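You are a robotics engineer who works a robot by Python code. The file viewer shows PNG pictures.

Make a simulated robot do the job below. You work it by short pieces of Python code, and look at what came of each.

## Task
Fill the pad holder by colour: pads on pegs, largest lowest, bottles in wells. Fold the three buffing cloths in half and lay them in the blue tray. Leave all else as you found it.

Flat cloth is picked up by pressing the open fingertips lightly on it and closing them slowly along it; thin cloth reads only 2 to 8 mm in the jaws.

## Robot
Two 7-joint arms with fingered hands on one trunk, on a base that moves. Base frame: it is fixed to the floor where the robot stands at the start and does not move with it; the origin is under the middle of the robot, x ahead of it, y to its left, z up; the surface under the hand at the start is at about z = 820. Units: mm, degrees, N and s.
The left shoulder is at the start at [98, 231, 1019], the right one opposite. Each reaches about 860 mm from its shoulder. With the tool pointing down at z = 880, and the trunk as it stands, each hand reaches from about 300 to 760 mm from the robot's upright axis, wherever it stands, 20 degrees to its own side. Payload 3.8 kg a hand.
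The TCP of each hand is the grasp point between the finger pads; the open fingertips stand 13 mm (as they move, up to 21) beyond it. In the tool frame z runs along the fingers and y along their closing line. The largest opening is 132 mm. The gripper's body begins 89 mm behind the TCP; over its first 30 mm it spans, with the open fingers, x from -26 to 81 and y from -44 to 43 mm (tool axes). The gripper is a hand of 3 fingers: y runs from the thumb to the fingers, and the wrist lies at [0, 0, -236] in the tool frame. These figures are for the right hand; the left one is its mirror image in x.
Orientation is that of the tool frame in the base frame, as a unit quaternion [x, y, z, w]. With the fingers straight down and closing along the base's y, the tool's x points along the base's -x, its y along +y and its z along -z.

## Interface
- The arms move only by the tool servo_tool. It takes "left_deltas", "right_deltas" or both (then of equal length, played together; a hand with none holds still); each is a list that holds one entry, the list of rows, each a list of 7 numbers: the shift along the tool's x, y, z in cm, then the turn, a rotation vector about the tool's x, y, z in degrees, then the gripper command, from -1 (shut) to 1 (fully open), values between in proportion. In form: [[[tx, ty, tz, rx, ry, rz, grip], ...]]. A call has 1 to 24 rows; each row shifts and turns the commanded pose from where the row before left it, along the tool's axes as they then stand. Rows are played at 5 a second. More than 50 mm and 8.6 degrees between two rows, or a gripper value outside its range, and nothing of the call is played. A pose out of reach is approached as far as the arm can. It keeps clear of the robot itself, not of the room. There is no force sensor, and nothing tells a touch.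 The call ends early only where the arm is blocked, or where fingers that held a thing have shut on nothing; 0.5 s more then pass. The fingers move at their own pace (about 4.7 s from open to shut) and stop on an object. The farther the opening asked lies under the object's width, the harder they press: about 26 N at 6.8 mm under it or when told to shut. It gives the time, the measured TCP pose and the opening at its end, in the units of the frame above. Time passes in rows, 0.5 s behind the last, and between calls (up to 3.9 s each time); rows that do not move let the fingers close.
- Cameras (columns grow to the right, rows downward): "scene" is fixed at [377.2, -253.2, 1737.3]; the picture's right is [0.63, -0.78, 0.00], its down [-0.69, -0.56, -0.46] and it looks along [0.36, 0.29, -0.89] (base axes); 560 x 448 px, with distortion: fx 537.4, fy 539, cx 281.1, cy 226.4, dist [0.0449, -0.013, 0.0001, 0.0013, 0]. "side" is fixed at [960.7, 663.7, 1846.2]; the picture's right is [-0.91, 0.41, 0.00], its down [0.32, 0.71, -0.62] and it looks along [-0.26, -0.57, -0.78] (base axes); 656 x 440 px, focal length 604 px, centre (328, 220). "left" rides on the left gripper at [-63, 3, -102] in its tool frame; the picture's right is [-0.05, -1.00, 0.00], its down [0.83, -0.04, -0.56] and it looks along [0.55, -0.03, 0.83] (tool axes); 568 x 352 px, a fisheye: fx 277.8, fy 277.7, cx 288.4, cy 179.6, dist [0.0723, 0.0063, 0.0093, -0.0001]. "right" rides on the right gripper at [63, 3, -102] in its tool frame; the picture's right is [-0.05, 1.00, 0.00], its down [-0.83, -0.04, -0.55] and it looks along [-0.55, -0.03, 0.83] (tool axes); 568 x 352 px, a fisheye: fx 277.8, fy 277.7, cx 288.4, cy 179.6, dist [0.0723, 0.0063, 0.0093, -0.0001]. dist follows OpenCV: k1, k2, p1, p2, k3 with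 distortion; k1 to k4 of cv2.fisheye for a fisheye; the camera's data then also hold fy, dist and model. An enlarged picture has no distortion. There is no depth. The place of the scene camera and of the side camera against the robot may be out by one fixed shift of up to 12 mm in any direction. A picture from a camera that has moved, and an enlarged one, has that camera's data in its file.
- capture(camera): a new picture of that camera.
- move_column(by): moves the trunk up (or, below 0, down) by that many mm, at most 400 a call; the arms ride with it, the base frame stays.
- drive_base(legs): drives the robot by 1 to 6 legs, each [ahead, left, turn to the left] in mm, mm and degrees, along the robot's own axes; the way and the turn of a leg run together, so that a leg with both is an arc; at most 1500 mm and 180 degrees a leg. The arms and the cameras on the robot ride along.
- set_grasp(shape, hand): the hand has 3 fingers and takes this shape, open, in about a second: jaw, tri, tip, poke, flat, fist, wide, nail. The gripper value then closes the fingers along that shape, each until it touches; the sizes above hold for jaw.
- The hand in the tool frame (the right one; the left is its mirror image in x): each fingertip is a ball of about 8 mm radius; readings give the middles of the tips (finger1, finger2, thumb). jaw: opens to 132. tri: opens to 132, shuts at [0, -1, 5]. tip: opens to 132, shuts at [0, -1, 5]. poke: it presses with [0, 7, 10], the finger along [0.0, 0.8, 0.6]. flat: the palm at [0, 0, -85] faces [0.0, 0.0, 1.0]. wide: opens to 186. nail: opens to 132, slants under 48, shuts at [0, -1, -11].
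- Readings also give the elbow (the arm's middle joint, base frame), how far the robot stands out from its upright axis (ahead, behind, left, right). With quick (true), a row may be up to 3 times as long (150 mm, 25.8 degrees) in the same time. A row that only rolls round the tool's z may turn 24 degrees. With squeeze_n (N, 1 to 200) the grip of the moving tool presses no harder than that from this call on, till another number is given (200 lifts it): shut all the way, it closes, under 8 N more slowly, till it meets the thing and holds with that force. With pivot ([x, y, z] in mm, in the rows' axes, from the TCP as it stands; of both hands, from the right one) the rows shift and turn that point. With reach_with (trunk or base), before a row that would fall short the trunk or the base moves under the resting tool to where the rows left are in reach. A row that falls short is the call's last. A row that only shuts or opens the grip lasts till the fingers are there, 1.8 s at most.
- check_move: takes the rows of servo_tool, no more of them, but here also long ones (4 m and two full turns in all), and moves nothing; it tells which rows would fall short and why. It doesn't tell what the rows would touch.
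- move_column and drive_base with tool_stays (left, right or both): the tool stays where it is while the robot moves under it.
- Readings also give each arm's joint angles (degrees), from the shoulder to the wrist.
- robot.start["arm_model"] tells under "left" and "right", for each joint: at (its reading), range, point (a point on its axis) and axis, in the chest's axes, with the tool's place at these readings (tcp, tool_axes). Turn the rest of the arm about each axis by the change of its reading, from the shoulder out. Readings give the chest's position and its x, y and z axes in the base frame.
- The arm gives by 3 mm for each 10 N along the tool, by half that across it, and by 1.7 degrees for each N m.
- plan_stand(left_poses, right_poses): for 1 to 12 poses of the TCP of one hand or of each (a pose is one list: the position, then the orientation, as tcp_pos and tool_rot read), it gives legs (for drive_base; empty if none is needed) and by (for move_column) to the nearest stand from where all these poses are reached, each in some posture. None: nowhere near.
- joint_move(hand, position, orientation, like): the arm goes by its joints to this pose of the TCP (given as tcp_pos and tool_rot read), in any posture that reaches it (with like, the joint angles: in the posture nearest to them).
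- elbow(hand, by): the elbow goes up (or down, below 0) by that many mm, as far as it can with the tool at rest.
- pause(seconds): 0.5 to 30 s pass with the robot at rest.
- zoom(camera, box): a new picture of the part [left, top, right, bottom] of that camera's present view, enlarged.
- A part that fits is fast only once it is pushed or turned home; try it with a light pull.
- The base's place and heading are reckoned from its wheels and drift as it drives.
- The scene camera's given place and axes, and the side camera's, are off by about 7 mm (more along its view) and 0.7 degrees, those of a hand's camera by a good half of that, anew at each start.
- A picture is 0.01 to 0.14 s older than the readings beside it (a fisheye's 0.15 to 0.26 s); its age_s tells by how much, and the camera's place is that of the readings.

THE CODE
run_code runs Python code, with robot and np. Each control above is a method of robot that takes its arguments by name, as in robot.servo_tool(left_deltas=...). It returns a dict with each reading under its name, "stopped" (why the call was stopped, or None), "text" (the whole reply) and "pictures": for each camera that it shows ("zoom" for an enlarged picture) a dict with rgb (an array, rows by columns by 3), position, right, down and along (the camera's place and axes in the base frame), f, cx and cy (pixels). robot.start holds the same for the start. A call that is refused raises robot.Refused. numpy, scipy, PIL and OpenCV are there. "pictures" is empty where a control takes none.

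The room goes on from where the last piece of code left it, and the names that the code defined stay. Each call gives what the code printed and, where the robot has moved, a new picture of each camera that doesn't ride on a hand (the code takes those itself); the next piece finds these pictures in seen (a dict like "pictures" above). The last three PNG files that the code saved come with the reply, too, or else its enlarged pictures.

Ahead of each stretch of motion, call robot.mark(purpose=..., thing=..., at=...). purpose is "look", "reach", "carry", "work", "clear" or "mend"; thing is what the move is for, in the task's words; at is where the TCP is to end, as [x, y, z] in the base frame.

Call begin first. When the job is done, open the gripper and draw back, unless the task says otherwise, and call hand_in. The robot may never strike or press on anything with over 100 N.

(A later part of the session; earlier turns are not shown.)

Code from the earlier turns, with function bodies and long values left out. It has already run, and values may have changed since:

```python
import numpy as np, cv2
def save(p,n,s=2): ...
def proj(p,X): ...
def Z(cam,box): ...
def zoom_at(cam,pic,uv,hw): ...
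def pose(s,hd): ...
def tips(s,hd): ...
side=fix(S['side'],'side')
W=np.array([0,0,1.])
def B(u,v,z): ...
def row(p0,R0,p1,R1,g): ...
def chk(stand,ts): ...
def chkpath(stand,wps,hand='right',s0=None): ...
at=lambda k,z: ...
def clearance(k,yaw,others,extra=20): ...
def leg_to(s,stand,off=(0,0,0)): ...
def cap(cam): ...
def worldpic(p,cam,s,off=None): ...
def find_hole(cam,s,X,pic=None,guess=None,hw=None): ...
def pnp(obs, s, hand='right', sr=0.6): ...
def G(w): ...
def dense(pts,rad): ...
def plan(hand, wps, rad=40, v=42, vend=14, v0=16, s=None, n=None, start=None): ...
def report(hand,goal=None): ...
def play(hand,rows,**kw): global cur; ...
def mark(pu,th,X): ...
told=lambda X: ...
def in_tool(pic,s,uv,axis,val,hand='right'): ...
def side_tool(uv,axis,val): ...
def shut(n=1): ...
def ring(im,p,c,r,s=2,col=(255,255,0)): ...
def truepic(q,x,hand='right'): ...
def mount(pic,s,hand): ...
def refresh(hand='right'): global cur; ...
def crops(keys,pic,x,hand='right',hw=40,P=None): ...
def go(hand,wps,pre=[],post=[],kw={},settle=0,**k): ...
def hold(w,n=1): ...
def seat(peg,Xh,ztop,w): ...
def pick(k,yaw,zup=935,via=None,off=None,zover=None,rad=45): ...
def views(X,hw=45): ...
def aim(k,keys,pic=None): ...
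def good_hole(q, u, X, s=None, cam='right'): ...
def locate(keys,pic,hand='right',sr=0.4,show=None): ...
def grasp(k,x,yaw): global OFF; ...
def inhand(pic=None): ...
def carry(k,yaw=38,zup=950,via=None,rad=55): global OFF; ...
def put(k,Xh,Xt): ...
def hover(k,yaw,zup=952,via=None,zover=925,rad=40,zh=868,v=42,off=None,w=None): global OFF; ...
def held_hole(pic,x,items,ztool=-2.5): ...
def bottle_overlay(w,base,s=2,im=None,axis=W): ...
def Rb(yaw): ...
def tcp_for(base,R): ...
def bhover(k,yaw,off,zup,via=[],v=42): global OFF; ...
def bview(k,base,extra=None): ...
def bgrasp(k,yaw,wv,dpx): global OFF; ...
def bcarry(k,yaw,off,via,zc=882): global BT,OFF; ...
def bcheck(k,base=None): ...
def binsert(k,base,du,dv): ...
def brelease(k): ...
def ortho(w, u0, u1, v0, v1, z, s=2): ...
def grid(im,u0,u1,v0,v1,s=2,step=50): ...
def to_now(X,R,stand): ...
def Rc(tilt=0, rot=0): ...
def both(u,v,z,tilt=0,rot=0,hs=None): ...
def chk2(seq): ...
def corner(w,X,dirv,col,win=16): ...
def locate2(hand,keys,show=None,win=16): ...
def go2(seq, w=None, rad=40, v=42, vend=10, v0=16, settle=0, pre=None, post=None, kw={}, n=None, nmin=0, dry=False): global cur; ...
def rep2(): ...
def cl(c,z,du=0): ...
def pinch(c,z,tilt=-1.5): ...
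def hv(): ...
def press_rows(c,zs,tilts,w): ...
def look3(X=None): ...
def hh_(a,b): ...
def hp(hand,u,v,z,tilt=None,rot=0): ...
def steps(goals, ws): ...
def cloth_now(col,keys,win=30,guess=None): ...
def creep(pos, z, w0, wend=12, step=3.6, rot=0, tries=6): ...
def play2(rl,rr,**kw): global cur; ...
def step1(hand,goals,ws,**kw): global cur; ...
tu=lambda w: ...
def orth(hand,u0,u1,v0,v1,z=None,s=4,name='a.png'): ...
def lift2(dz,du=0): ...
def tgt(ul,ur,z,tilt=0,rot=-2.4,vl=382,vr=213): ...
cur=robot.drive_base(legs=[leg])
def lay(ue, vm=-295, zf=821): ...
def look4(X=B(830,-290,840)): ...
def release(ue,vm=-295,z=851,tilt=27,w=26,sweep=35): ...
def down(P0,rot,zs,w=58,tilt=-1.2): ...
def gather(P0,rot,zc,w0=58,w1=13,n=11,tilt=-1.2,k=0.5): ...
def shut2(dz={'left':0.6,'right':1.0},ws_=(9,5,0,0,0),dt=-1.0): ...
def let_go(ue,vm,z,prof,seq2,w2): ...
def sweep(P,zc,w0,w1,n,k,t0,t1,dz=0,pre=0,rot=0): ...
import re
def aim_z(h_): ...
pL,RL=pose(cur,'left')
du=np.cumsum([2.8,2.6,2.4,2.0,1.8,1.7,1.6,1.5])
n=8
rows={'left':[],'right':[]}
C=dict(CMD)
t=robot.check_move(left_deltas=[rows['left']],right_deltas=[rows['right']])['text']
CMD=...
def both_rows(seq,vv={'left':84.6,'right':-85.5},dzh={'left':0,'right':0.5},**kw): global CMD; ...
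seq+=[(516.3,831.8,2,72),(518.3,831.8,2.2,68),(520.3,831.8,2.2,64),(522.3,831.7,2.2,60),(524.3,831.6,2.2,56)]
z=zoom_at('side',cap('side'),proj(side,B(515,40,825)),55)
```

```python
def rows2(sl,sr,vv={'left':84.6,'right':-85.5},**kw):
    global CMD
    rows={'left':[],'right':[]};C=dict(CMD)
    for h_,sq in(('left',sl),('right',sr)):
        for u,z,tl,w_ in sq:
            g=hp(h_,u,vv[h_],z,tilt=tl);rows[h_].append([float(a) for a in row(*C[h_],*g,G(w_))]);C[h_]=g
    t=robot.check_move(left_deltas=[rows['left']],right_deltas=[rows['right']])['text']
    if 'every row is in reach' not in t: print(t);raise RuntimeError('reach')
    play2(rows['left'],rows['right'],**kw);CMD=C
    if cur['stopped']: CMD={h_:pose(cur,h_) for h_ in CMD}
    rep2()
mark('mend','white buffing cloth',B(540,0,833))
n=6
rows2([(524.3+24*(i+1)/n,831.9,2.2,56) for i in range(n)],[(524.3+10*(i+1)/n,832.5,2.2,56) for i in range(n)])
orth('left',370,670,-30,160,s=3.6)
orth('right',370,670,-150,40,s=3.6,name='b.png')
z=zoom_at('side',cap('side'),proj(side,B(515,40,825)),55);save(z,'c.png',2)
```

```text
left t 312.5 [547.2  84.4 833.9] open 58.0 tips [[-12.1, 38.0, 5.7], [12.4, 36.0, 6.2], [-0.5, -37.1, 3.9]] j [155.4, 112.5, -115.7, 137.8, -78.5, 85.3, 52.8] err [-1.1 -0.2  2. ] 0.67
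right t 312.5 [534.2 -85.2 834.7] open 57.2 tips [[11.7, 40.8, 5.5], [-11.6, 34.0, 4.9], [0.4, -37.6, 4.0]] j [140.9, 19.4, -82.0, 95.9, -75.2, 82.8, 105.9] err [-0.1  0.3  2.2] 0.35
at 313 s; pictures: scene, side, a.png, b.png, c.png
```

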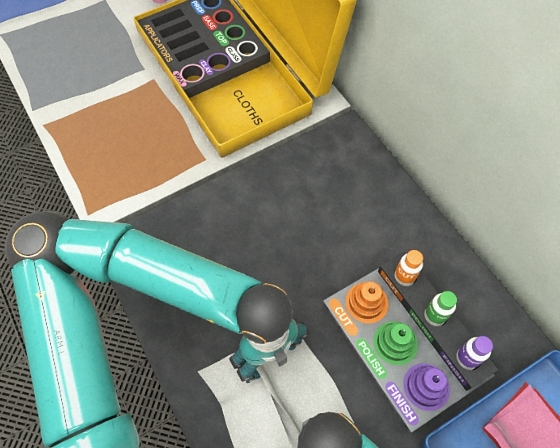

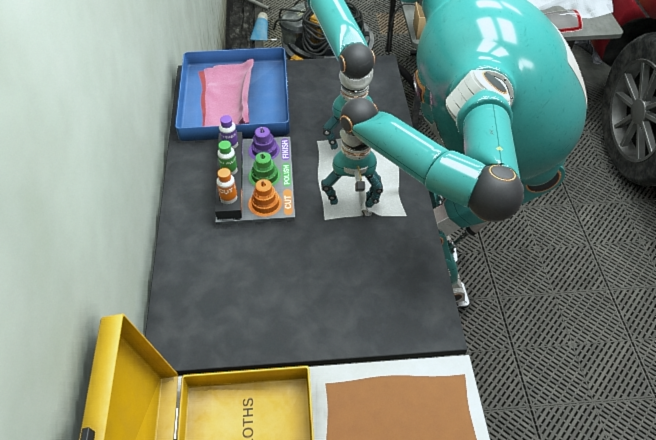

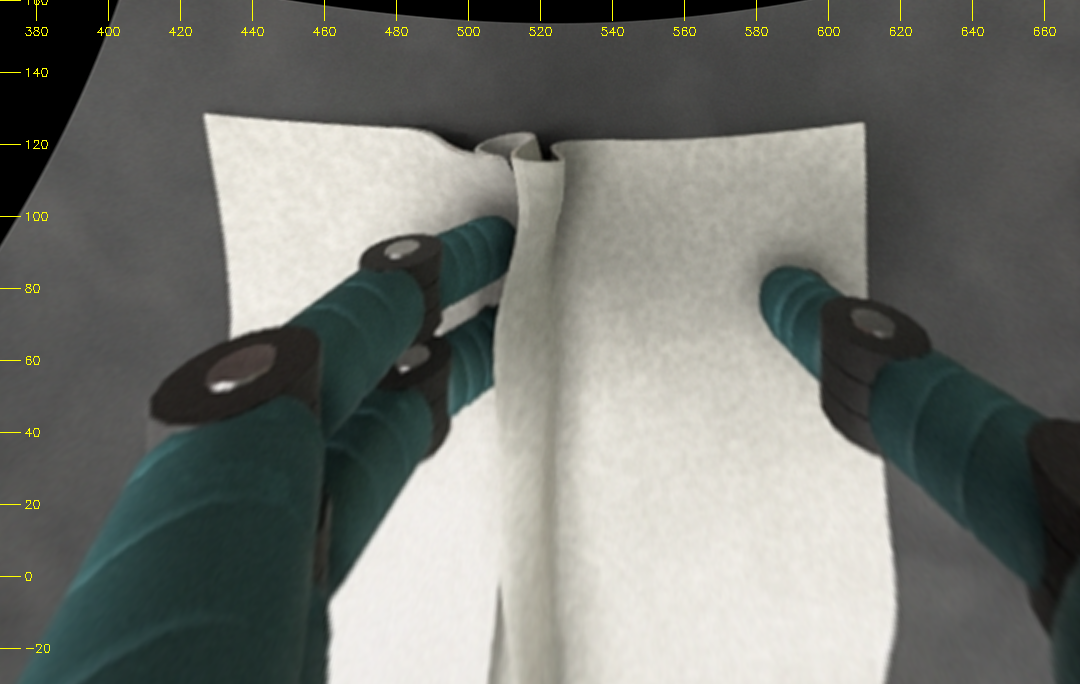

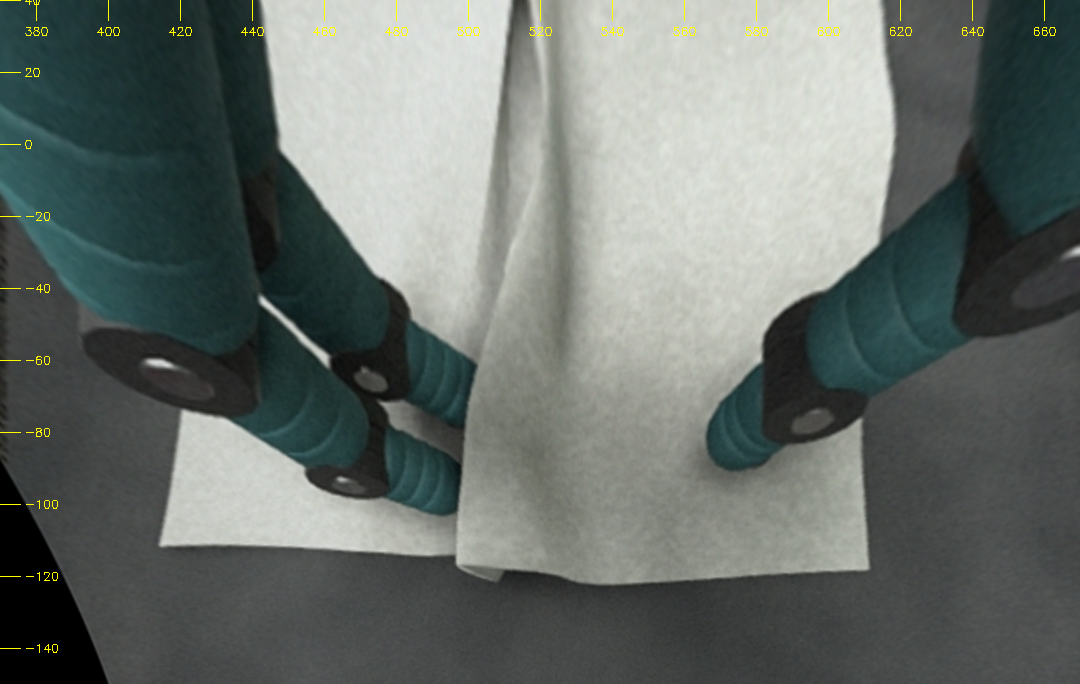

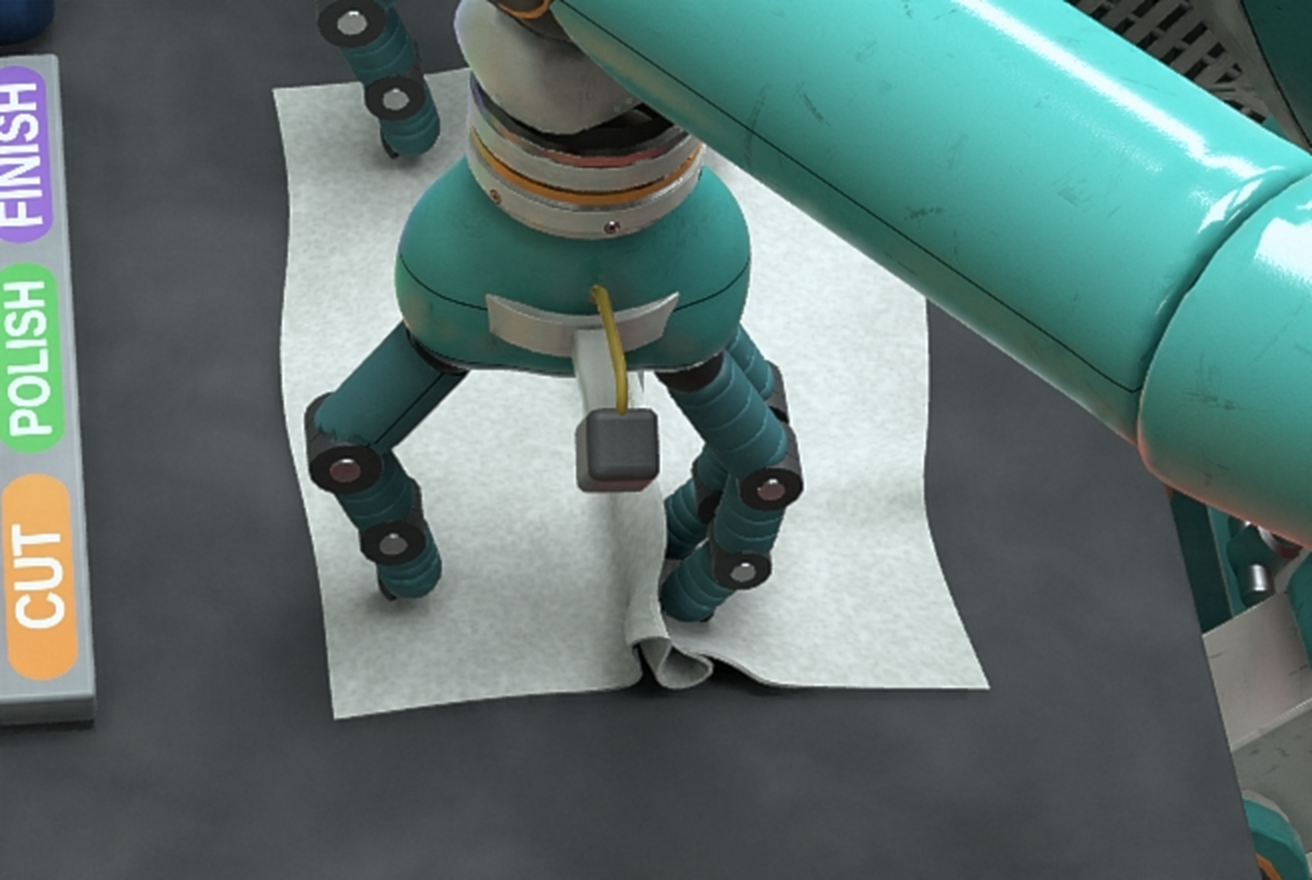

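```python
mark('work','white buffing cloth',B(516,0,833))
n=10
sl=[(548.3-24*(i+1)/n,832.3,2.2-1.5*(i/(n-1))**2,56-45*(i+1)/n) for i in range(n)]
sr=[(534.3-23*(i+1)/n,832.9,2.2-1.5*(i/(n-1))**2,56-45*(i+1)/n) for i in range(n)]
sl=[(u-1.5*(i+1)/n,z,t,w) for i,(u,z,t,w) in enumerate(sl)]
rows2(sl,sr)
orth('left',370,670,-30,160,s=3.6)
orth('right',370,670,-150,40,s=3.6,name='b.png')
z=zoom_at('side',cap('side'),proj(side,B(515,40,825)),55);save(z,'c.png',2)
```

```text
left t 315.2 [524.2  84.8 832.4] open 12.2 tips [[-12.1, 12.1, 5.3], [12.0, 13.6, 4.6], [-0.4, -13.1, 3.5]] j [154.9, 116.3, -114.1, 141.6, -77.8, 87.3, 53.3] err [1.4 0.2 0.1] 0.18
right t 315.2 [512.6 -85.2 832.8] open 13.0 tips [[11.7, 10.3, 1.1], [-12.0, 7.2, 1.2], [-0.7, -3.0, -1.0]] j [141.2, 18.9, -81.4, 98.8, -74.8, 82.1, 109.6] err [ 1.3  0.3 -0.1] 0.63
at 316 s; pictures: scene, side, a.png, b.png, c.png
```

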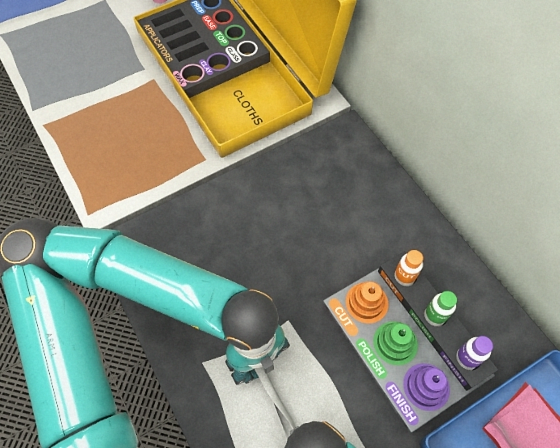

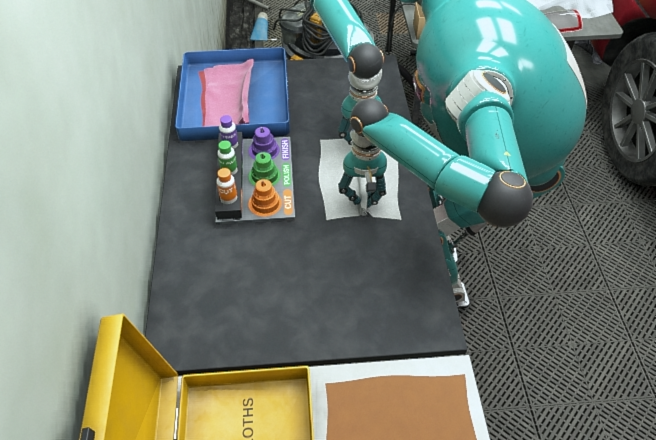

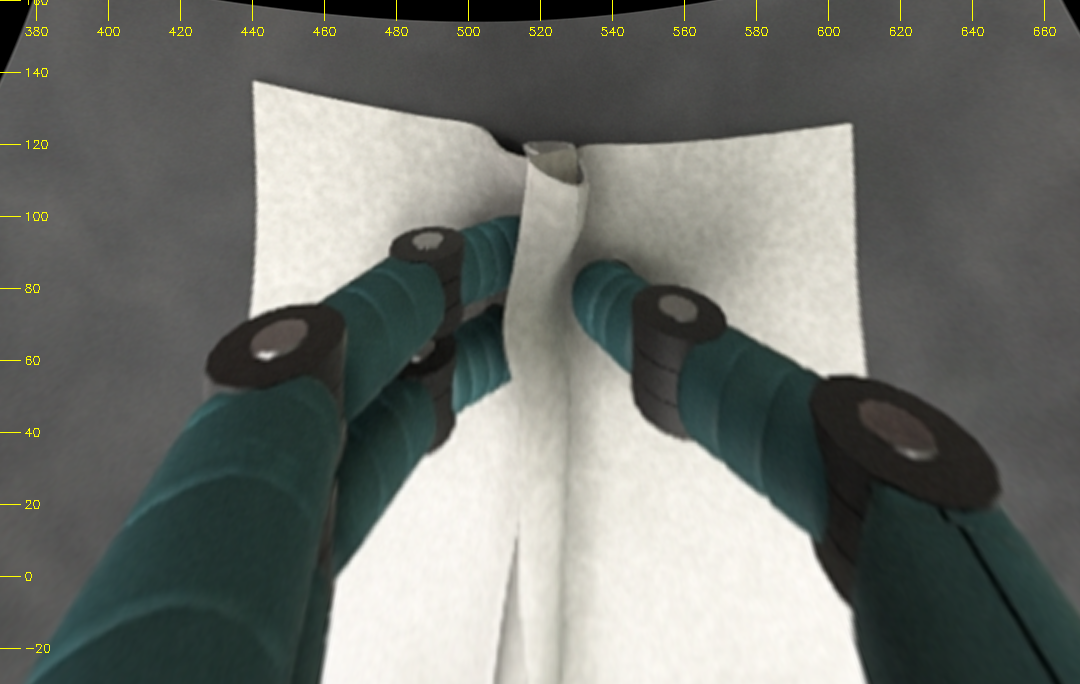

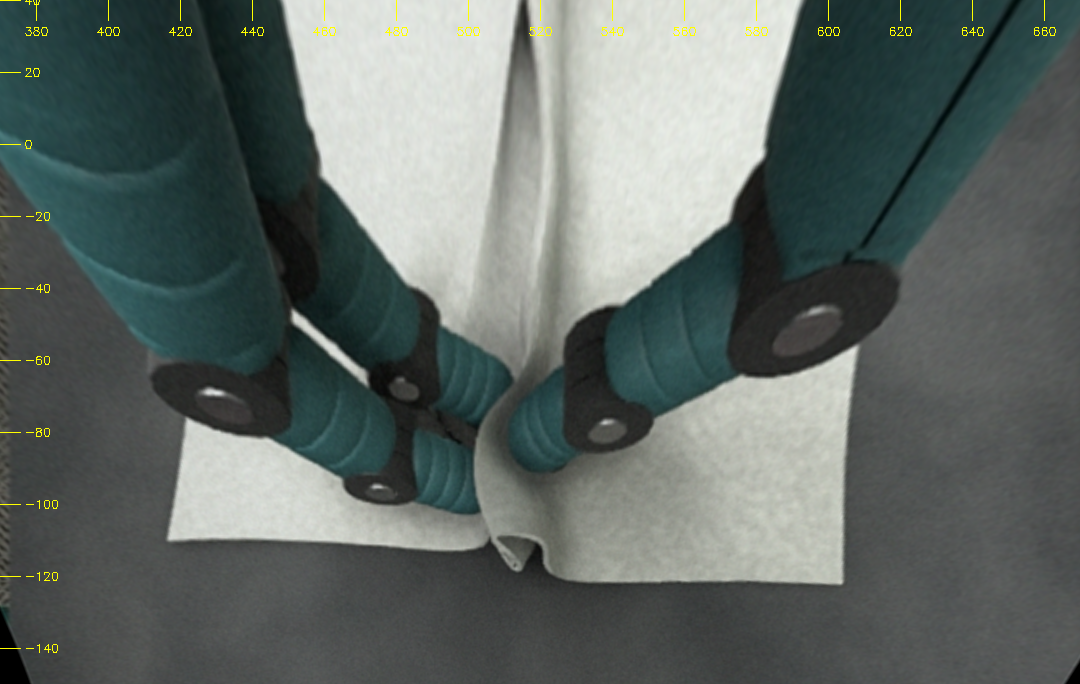

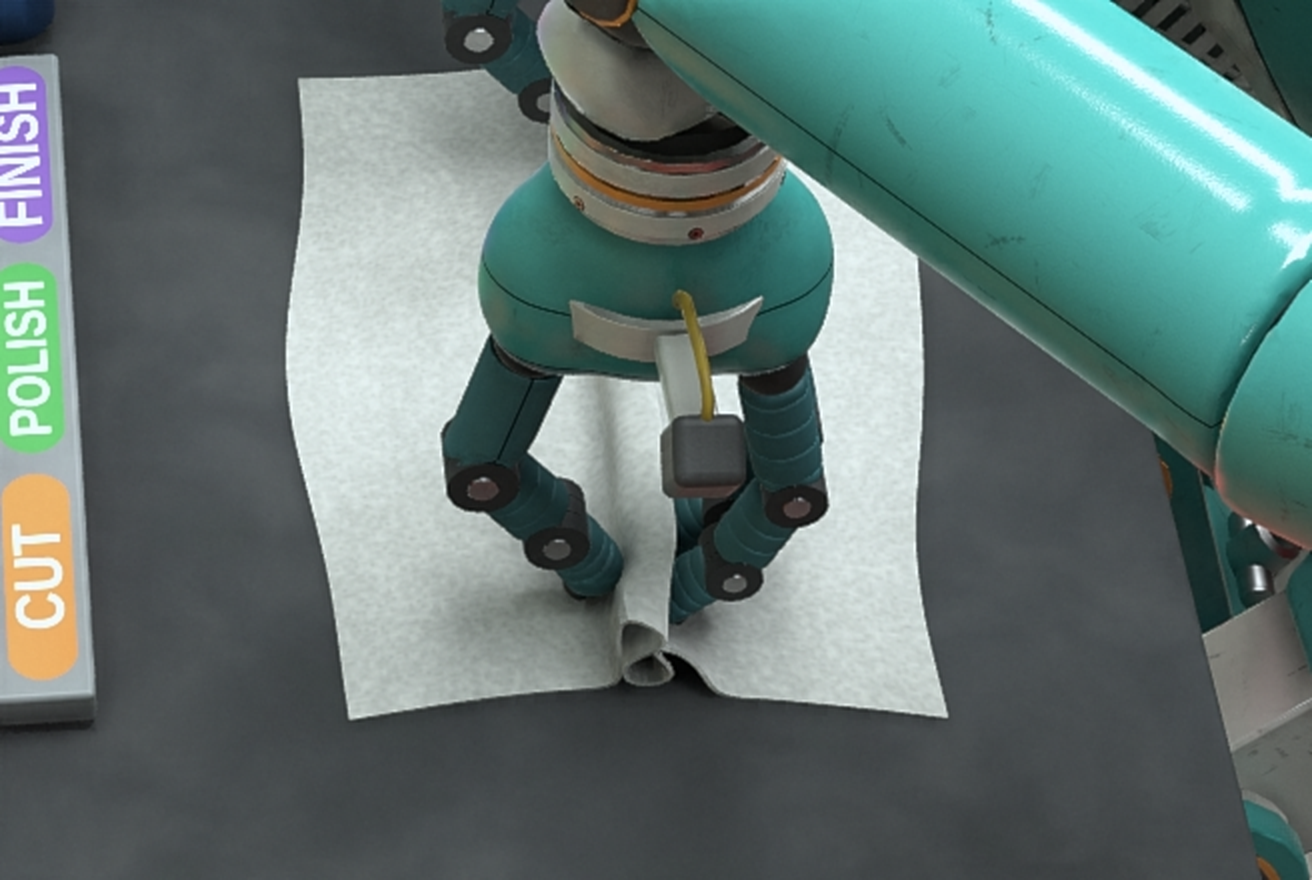

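```python
mark('work','white buffing cloth',B(520,0,875))
shut2(dz={'left':0.0,'right':0.0},dt=-0.6)
go2([lift2(40,2)],v=8,v0=2.5,vend=6,settle=1)
save(cap('left'),'a.png');save(cap('right'),'b.png')
z=zoom_at('side',cap('side'),proj(side,B(515,40,835)),55);save(z,'c.png',2)
```

```text
left t 317.9 [523.9  84.7 833.1] open 4.3 tips [[-12.3, 7.7, 3.8], [11.5, 7.9, 3.1], [-0.5, -6.3, 2.5]] j [154.9, 115.7, -114.1, 141.3, -77.5, 87.5, 53.5] err [1.1 0.1 0.8] 0.30
right t 317.9 [510.9 -85.3 835.4] open 0.0 tips [[11.8, 7.2, 7.4], [-12.5, 5.0, 7.2], [0.0, -8.2, 6.4]] j [141.1, 18.9, -81.0, 98.2, -73.9, 82.5, 108.9] err [-0.4  0.2  2.5] 0.32
left t 319.9 [526.1  84.9 871.7] open 2.9 tips [[-12.0, 6.2, 3.7], [11.9, 7.5, 3.3], [-0.5, -6.4, 2.5]] j [148.5, 115.0, -99.1, 138.9, -70.2, 92.6, 53.0] err [ 1.3  0.3 -0.6] 0.30
right t 319.9 [514.3 -85.2 872.5] open 0.0 tips [[11.6, 7.5, 5.4], [-12.3, 5.7, 5.9], [-0.4, -6.1, 5.3]] j [143.7, 20.1, -78.0, 96.3, -70.6, 85.8, 107.2] err [ 1.   0.3 -0.4] 0.36
at 320 s; pictures: scene, side, a.png, b.png, c.png
```

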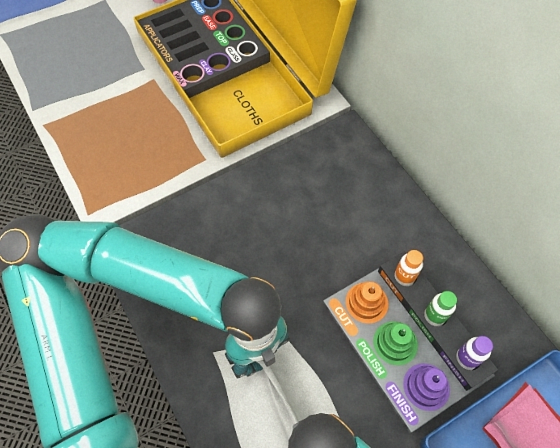

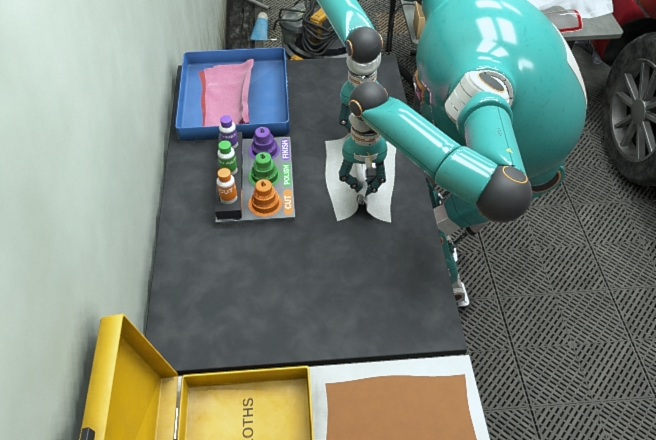

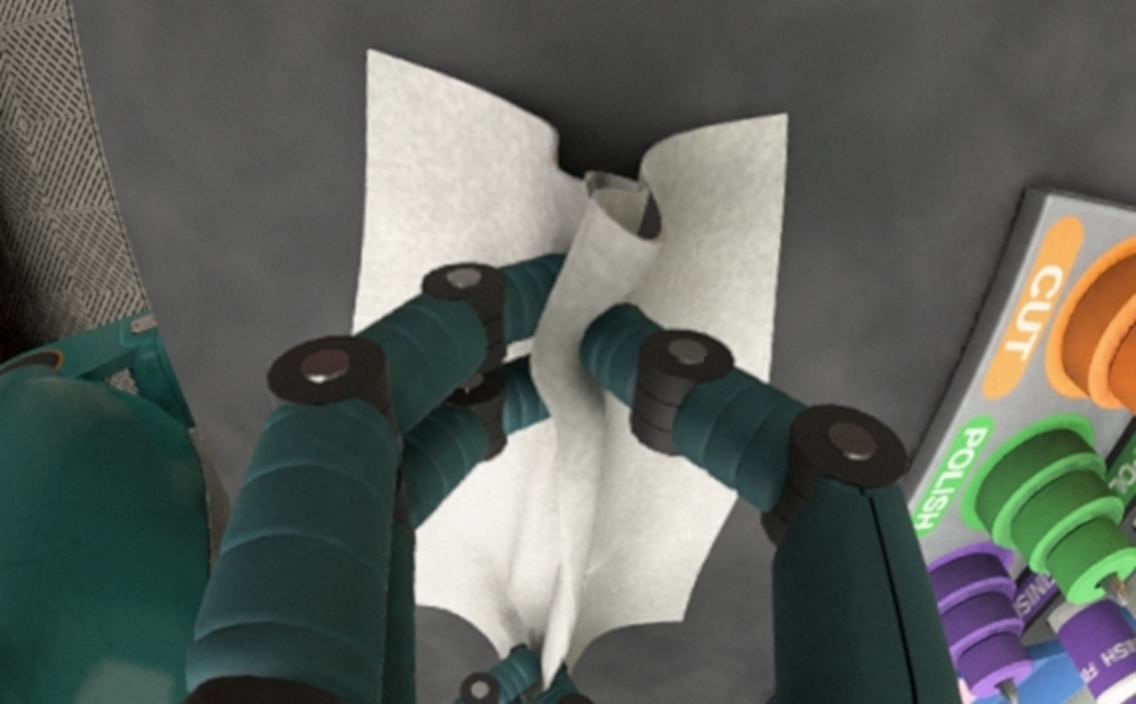

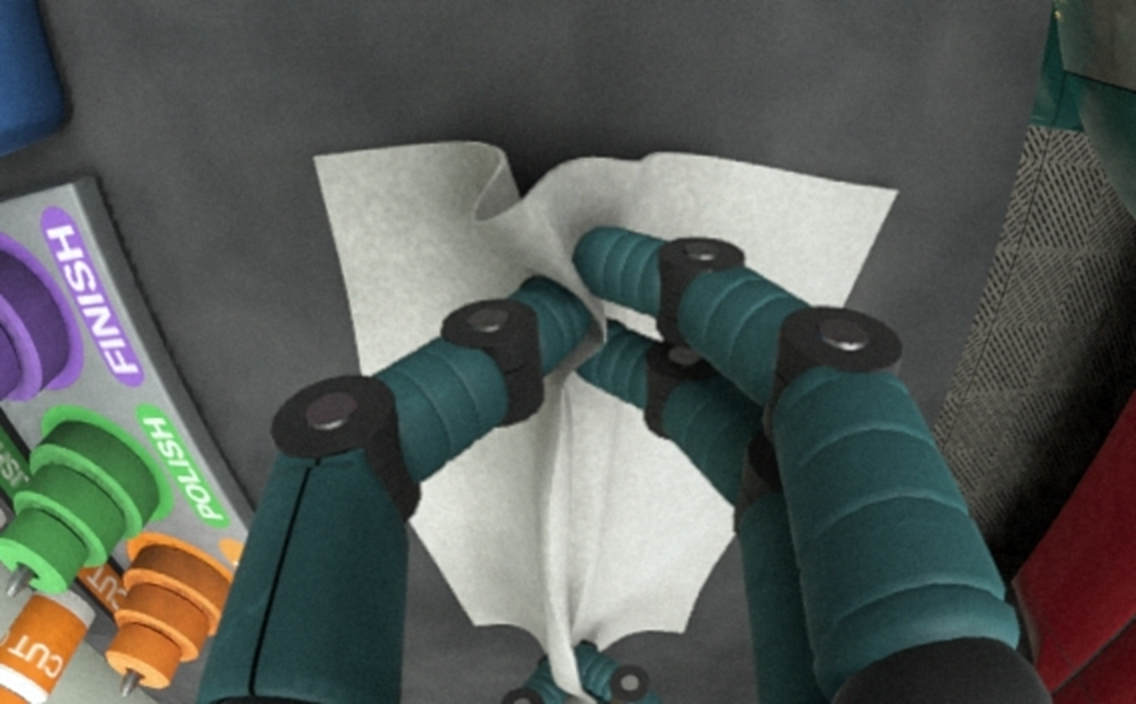

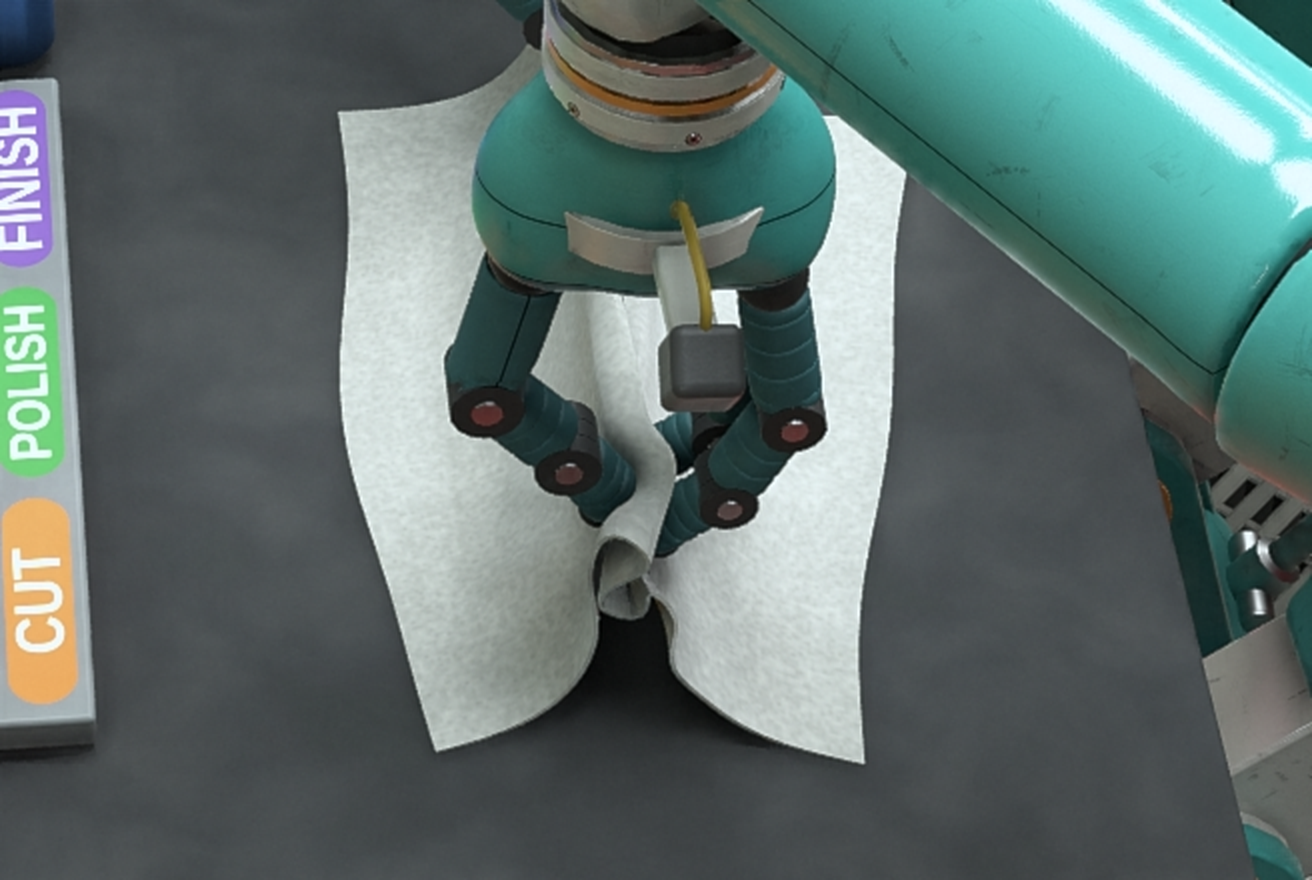

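```python
orth('left',390,650,-30,160,s=4)
orth('right',390,650,-150,40,s=4,name='b.png')
z=Z('right',[130,40,470,200]);save(z,'c.png',2)
```

```text
at 320 s; pictures: a.png, b.png, c.png
```

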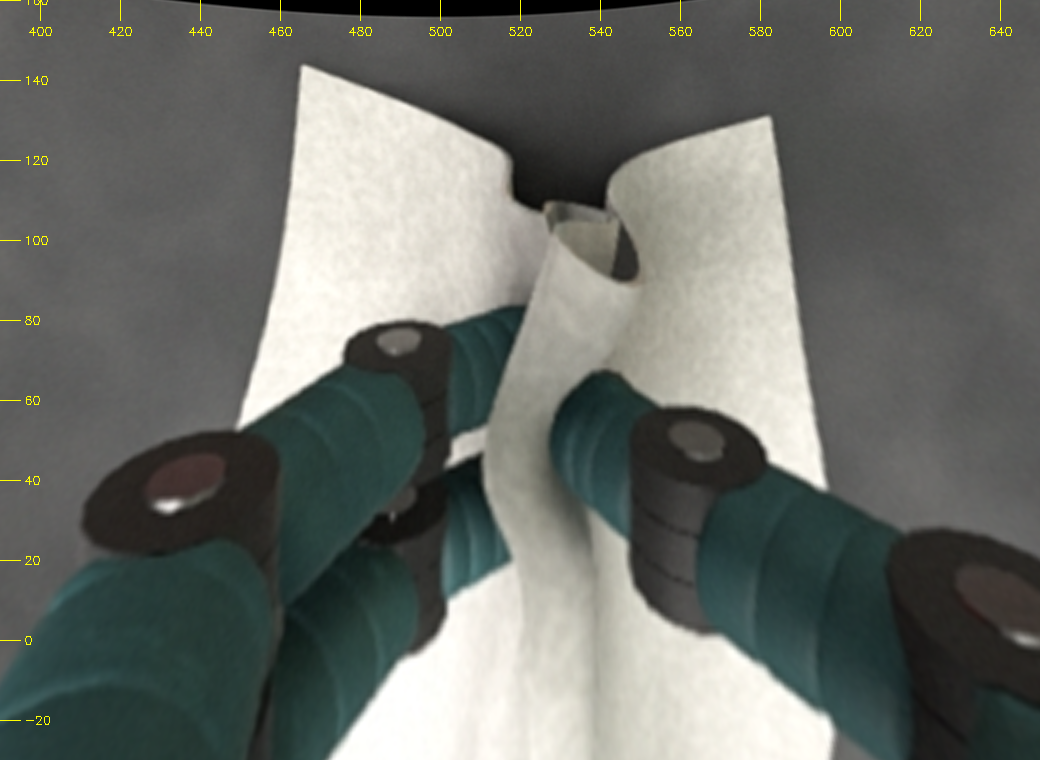

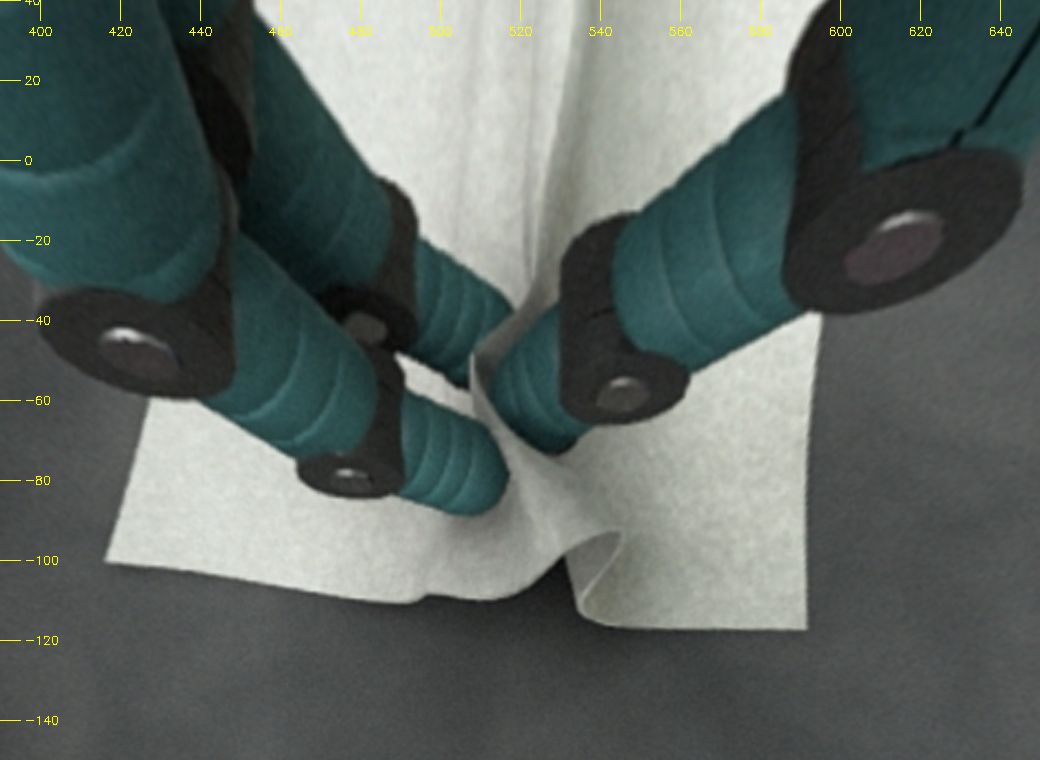

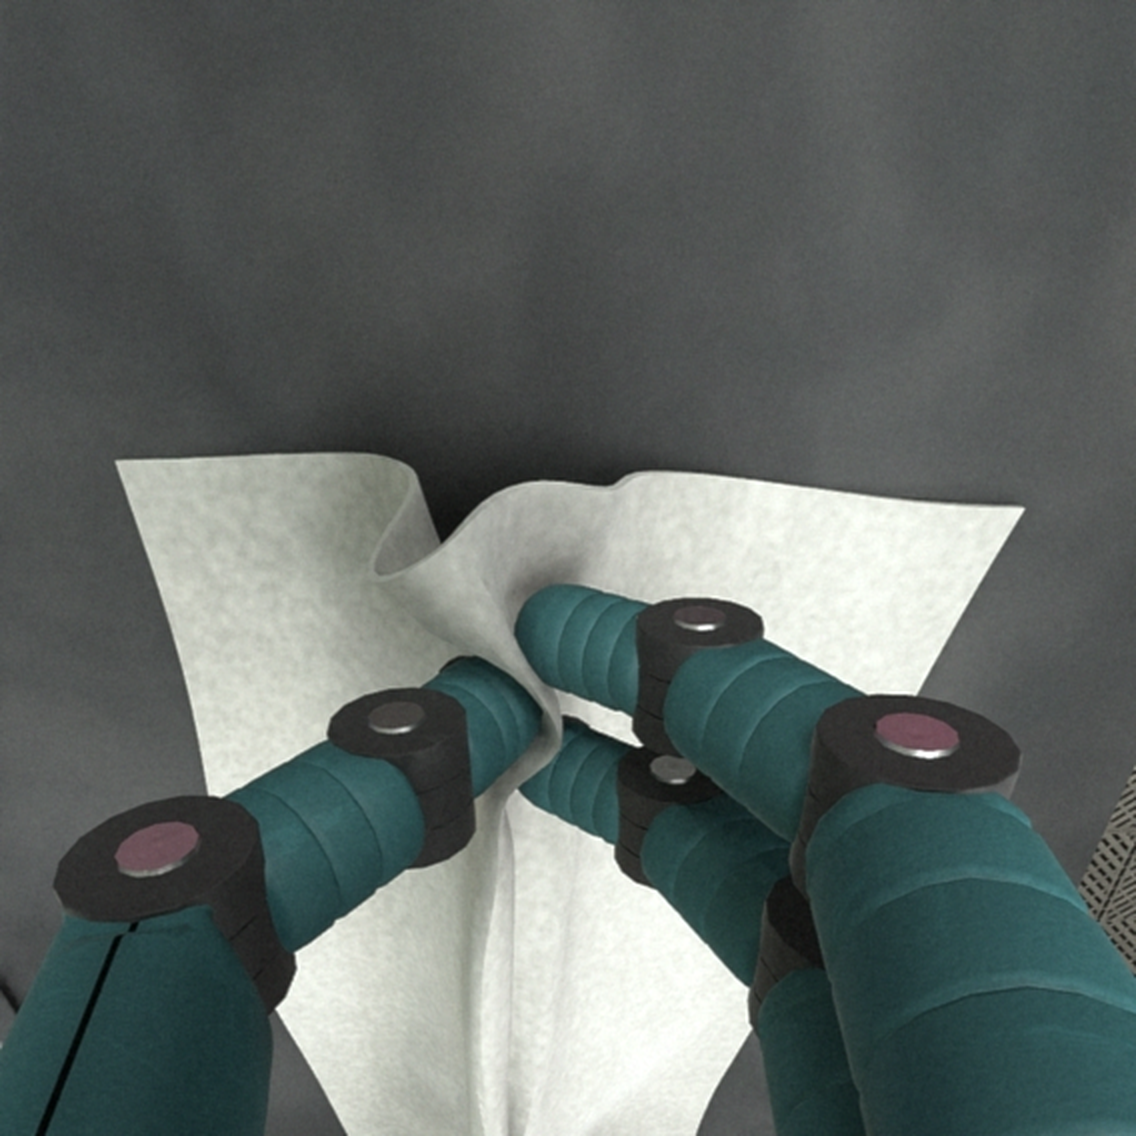

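```python
mark('mend','white buffing cloth',B(508,-85.5,836))
seq=[(513,872,52),(512.5,871,52),(512,868,52),(511.5,864,52),(511,859,52),(511,853,52),(511,847,52),(511,842,52),(511,838,52),(511,835.5,52),(511,835,52)]
step1('right',[hp('right',u,-85.5,z,tilt=0) for u,z,w in seq],[w for u,z,w in seq])
orth('right',390,650,-150,40,s=4)
save(cap('left'),'b.png')
z=Z('right',[130,40,470,200]);save(z,'c.png',2)
```

```text
left t 322.4 [526.   84.9 871.7] open 2.9 tips [[-12.0, 6.2, 3.7], [11.9, 7.5, 3.3], [-0.5, -6.4, 2.5]] j [148.6, 115.0, -99.2, 138.9, -70.2, 92.6, 53.0] err [ 1.2  0.3 -0.6] 0.30
right t 322.4 [512.1 -85.4 834.6] open 52.6 tips [[12.6, 33.9, 4.8], [-12.3, 33.7, 4.8], [-0.3, -35.6, 4.5]] j [140.8, 18.9, -80.9, 98.2, -74.2, 82.6, 108.9] err [ 1.1  0.1 -0.4] 0.40
at 322 s; pictures: scene, side, a.png, b.png, c.png
```

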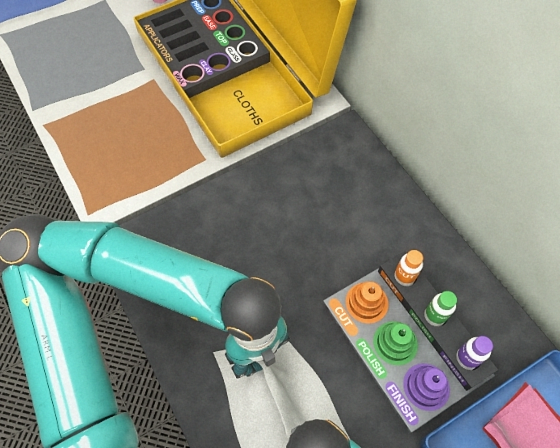

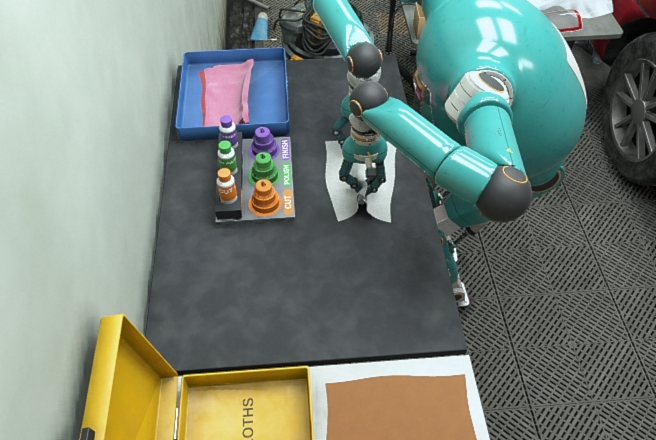

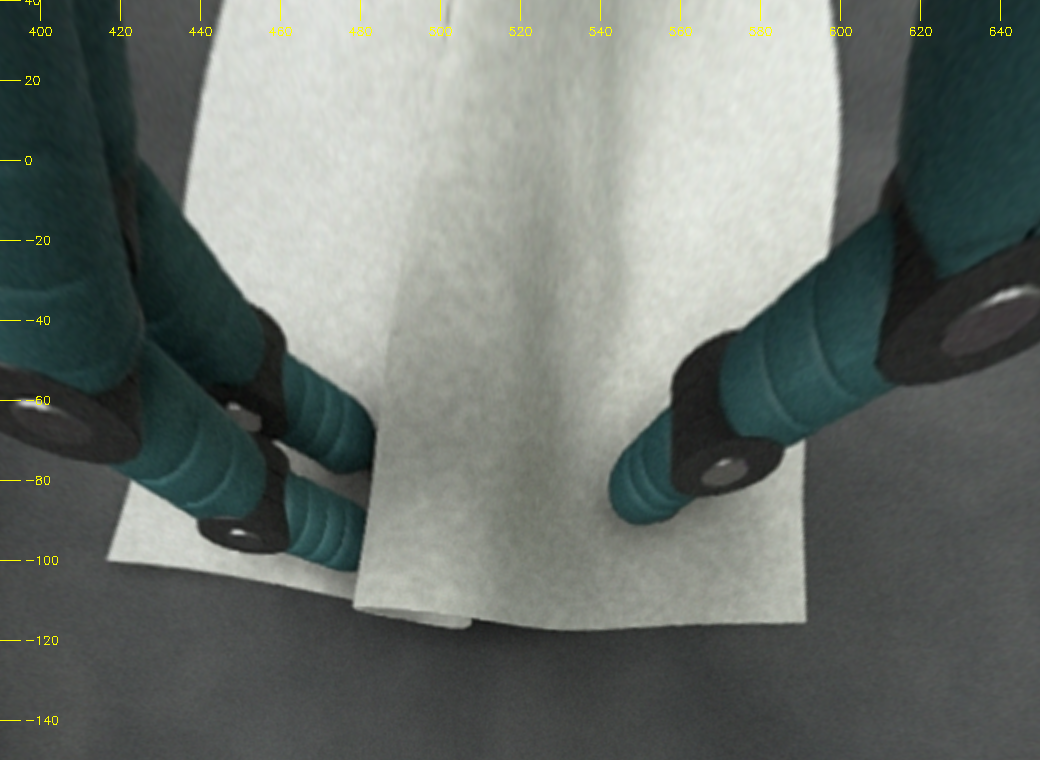

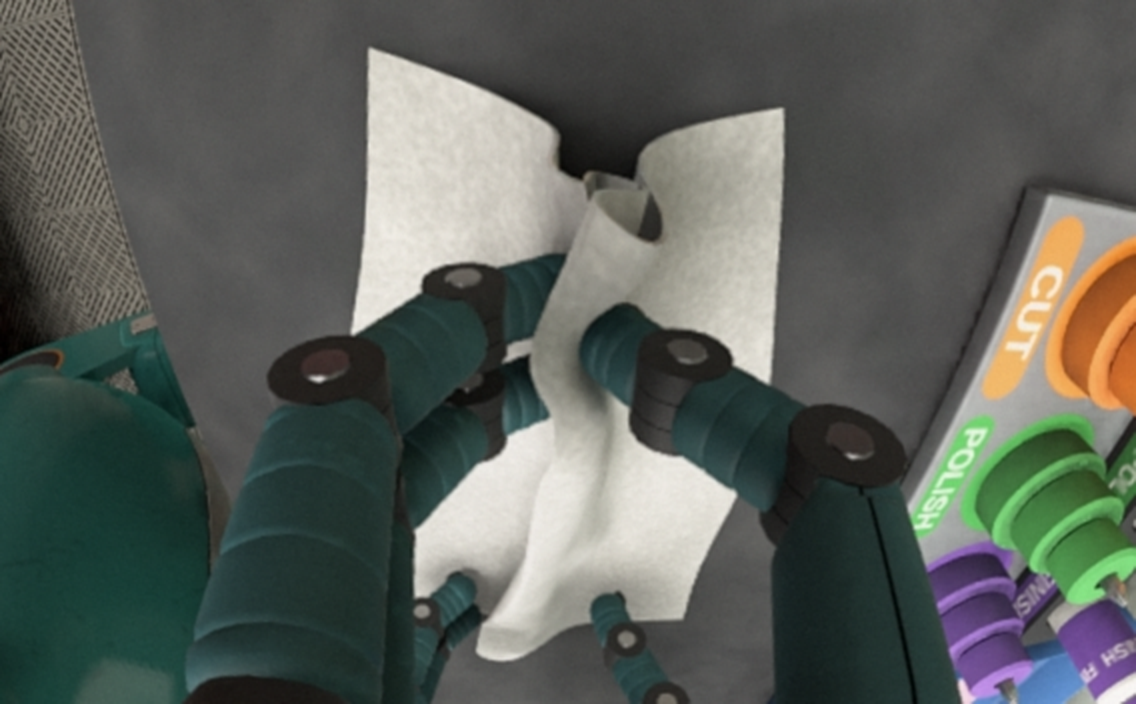

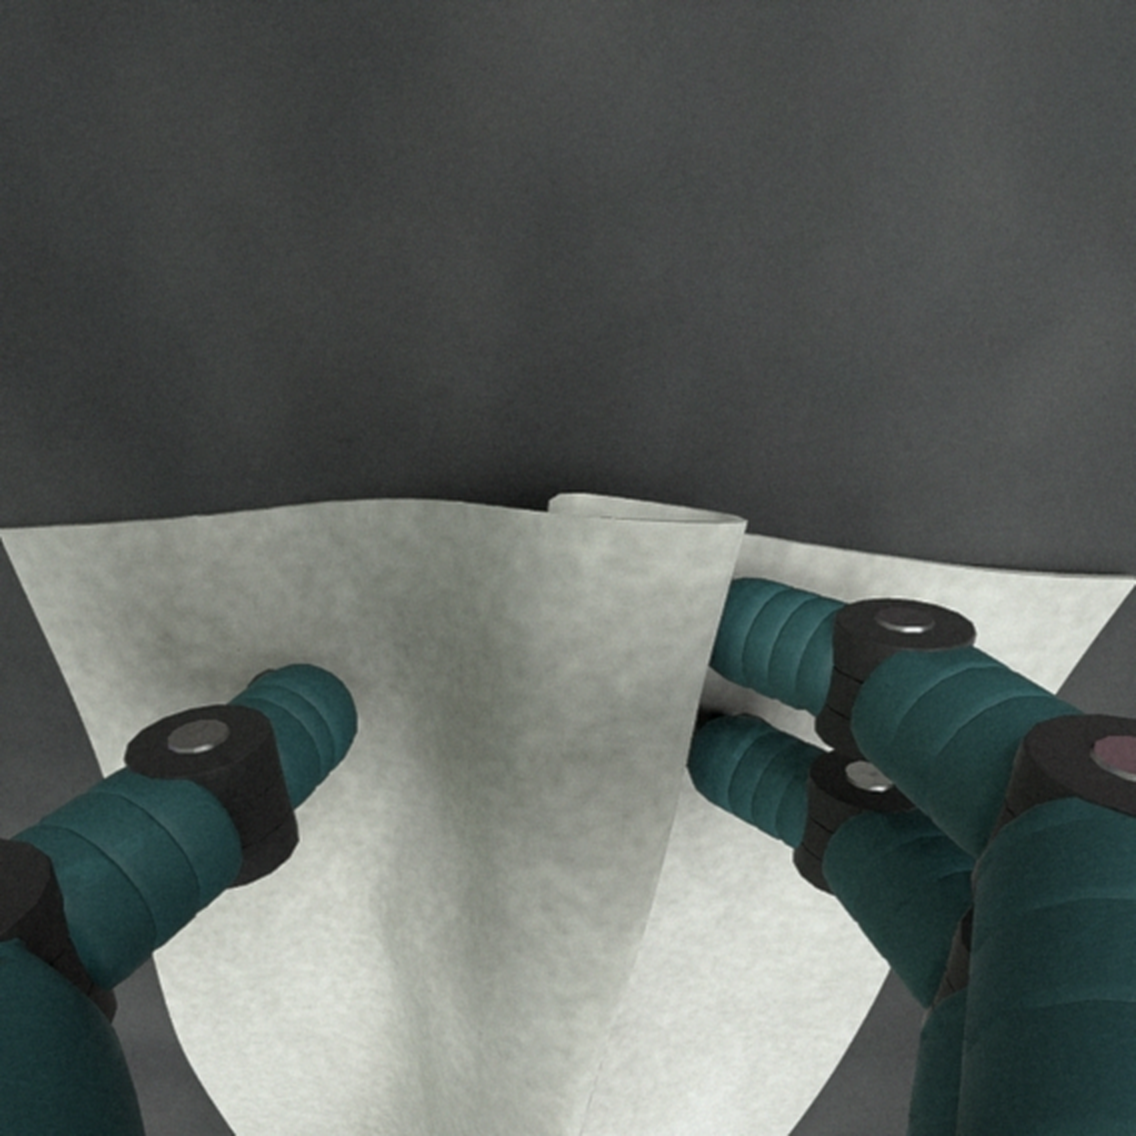

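```python
mark('mend','white buffing cloth',B(508,-85.5,834))
n=10
seq=[(511-3.5*max(0,(i-3)/6),834.6-0.8*min(1,(i+1)/3),52-41*(i+1)/n) for i in range(n)]
step1('right',[hp('right',u,-85.5,z,tilt=0) for u,z,w in seq],[w for u,z,w in seq])
orth('right',390,650,-150,40,s=4)
save(cap('left'),'b.png')
z=Z('right',[130,40,470,200]);save(z,'c.png',2)
```

```text
left t 325.9 [526.   84.9 871.7] open 2.9 tips [[-12.0, 6.2, 3.7], [11.9, 7.5, 3.3], [-0.5, -6.4, 2.5]] j [148.6, 114.9, -99.2, 138.9, -70.2, 92.6, 53.0] err [ 1.2  0.3 -0.6] 0.30
right t 325.9 [508.6 -85.3 833.7] open 7.6 tips [[12.2, 10.1, 3.7], [-12.3, 9.6, 3.5], [0.0, -6.7, 2.0]] j [140.9, 18.8, -80.9, 98.8, -74.3, 82.4, 109.6] err [ 1.1  0.2 -0.1] 0.40
at 326 s; pictures: scene, side, a.png, b.png, c.png
```

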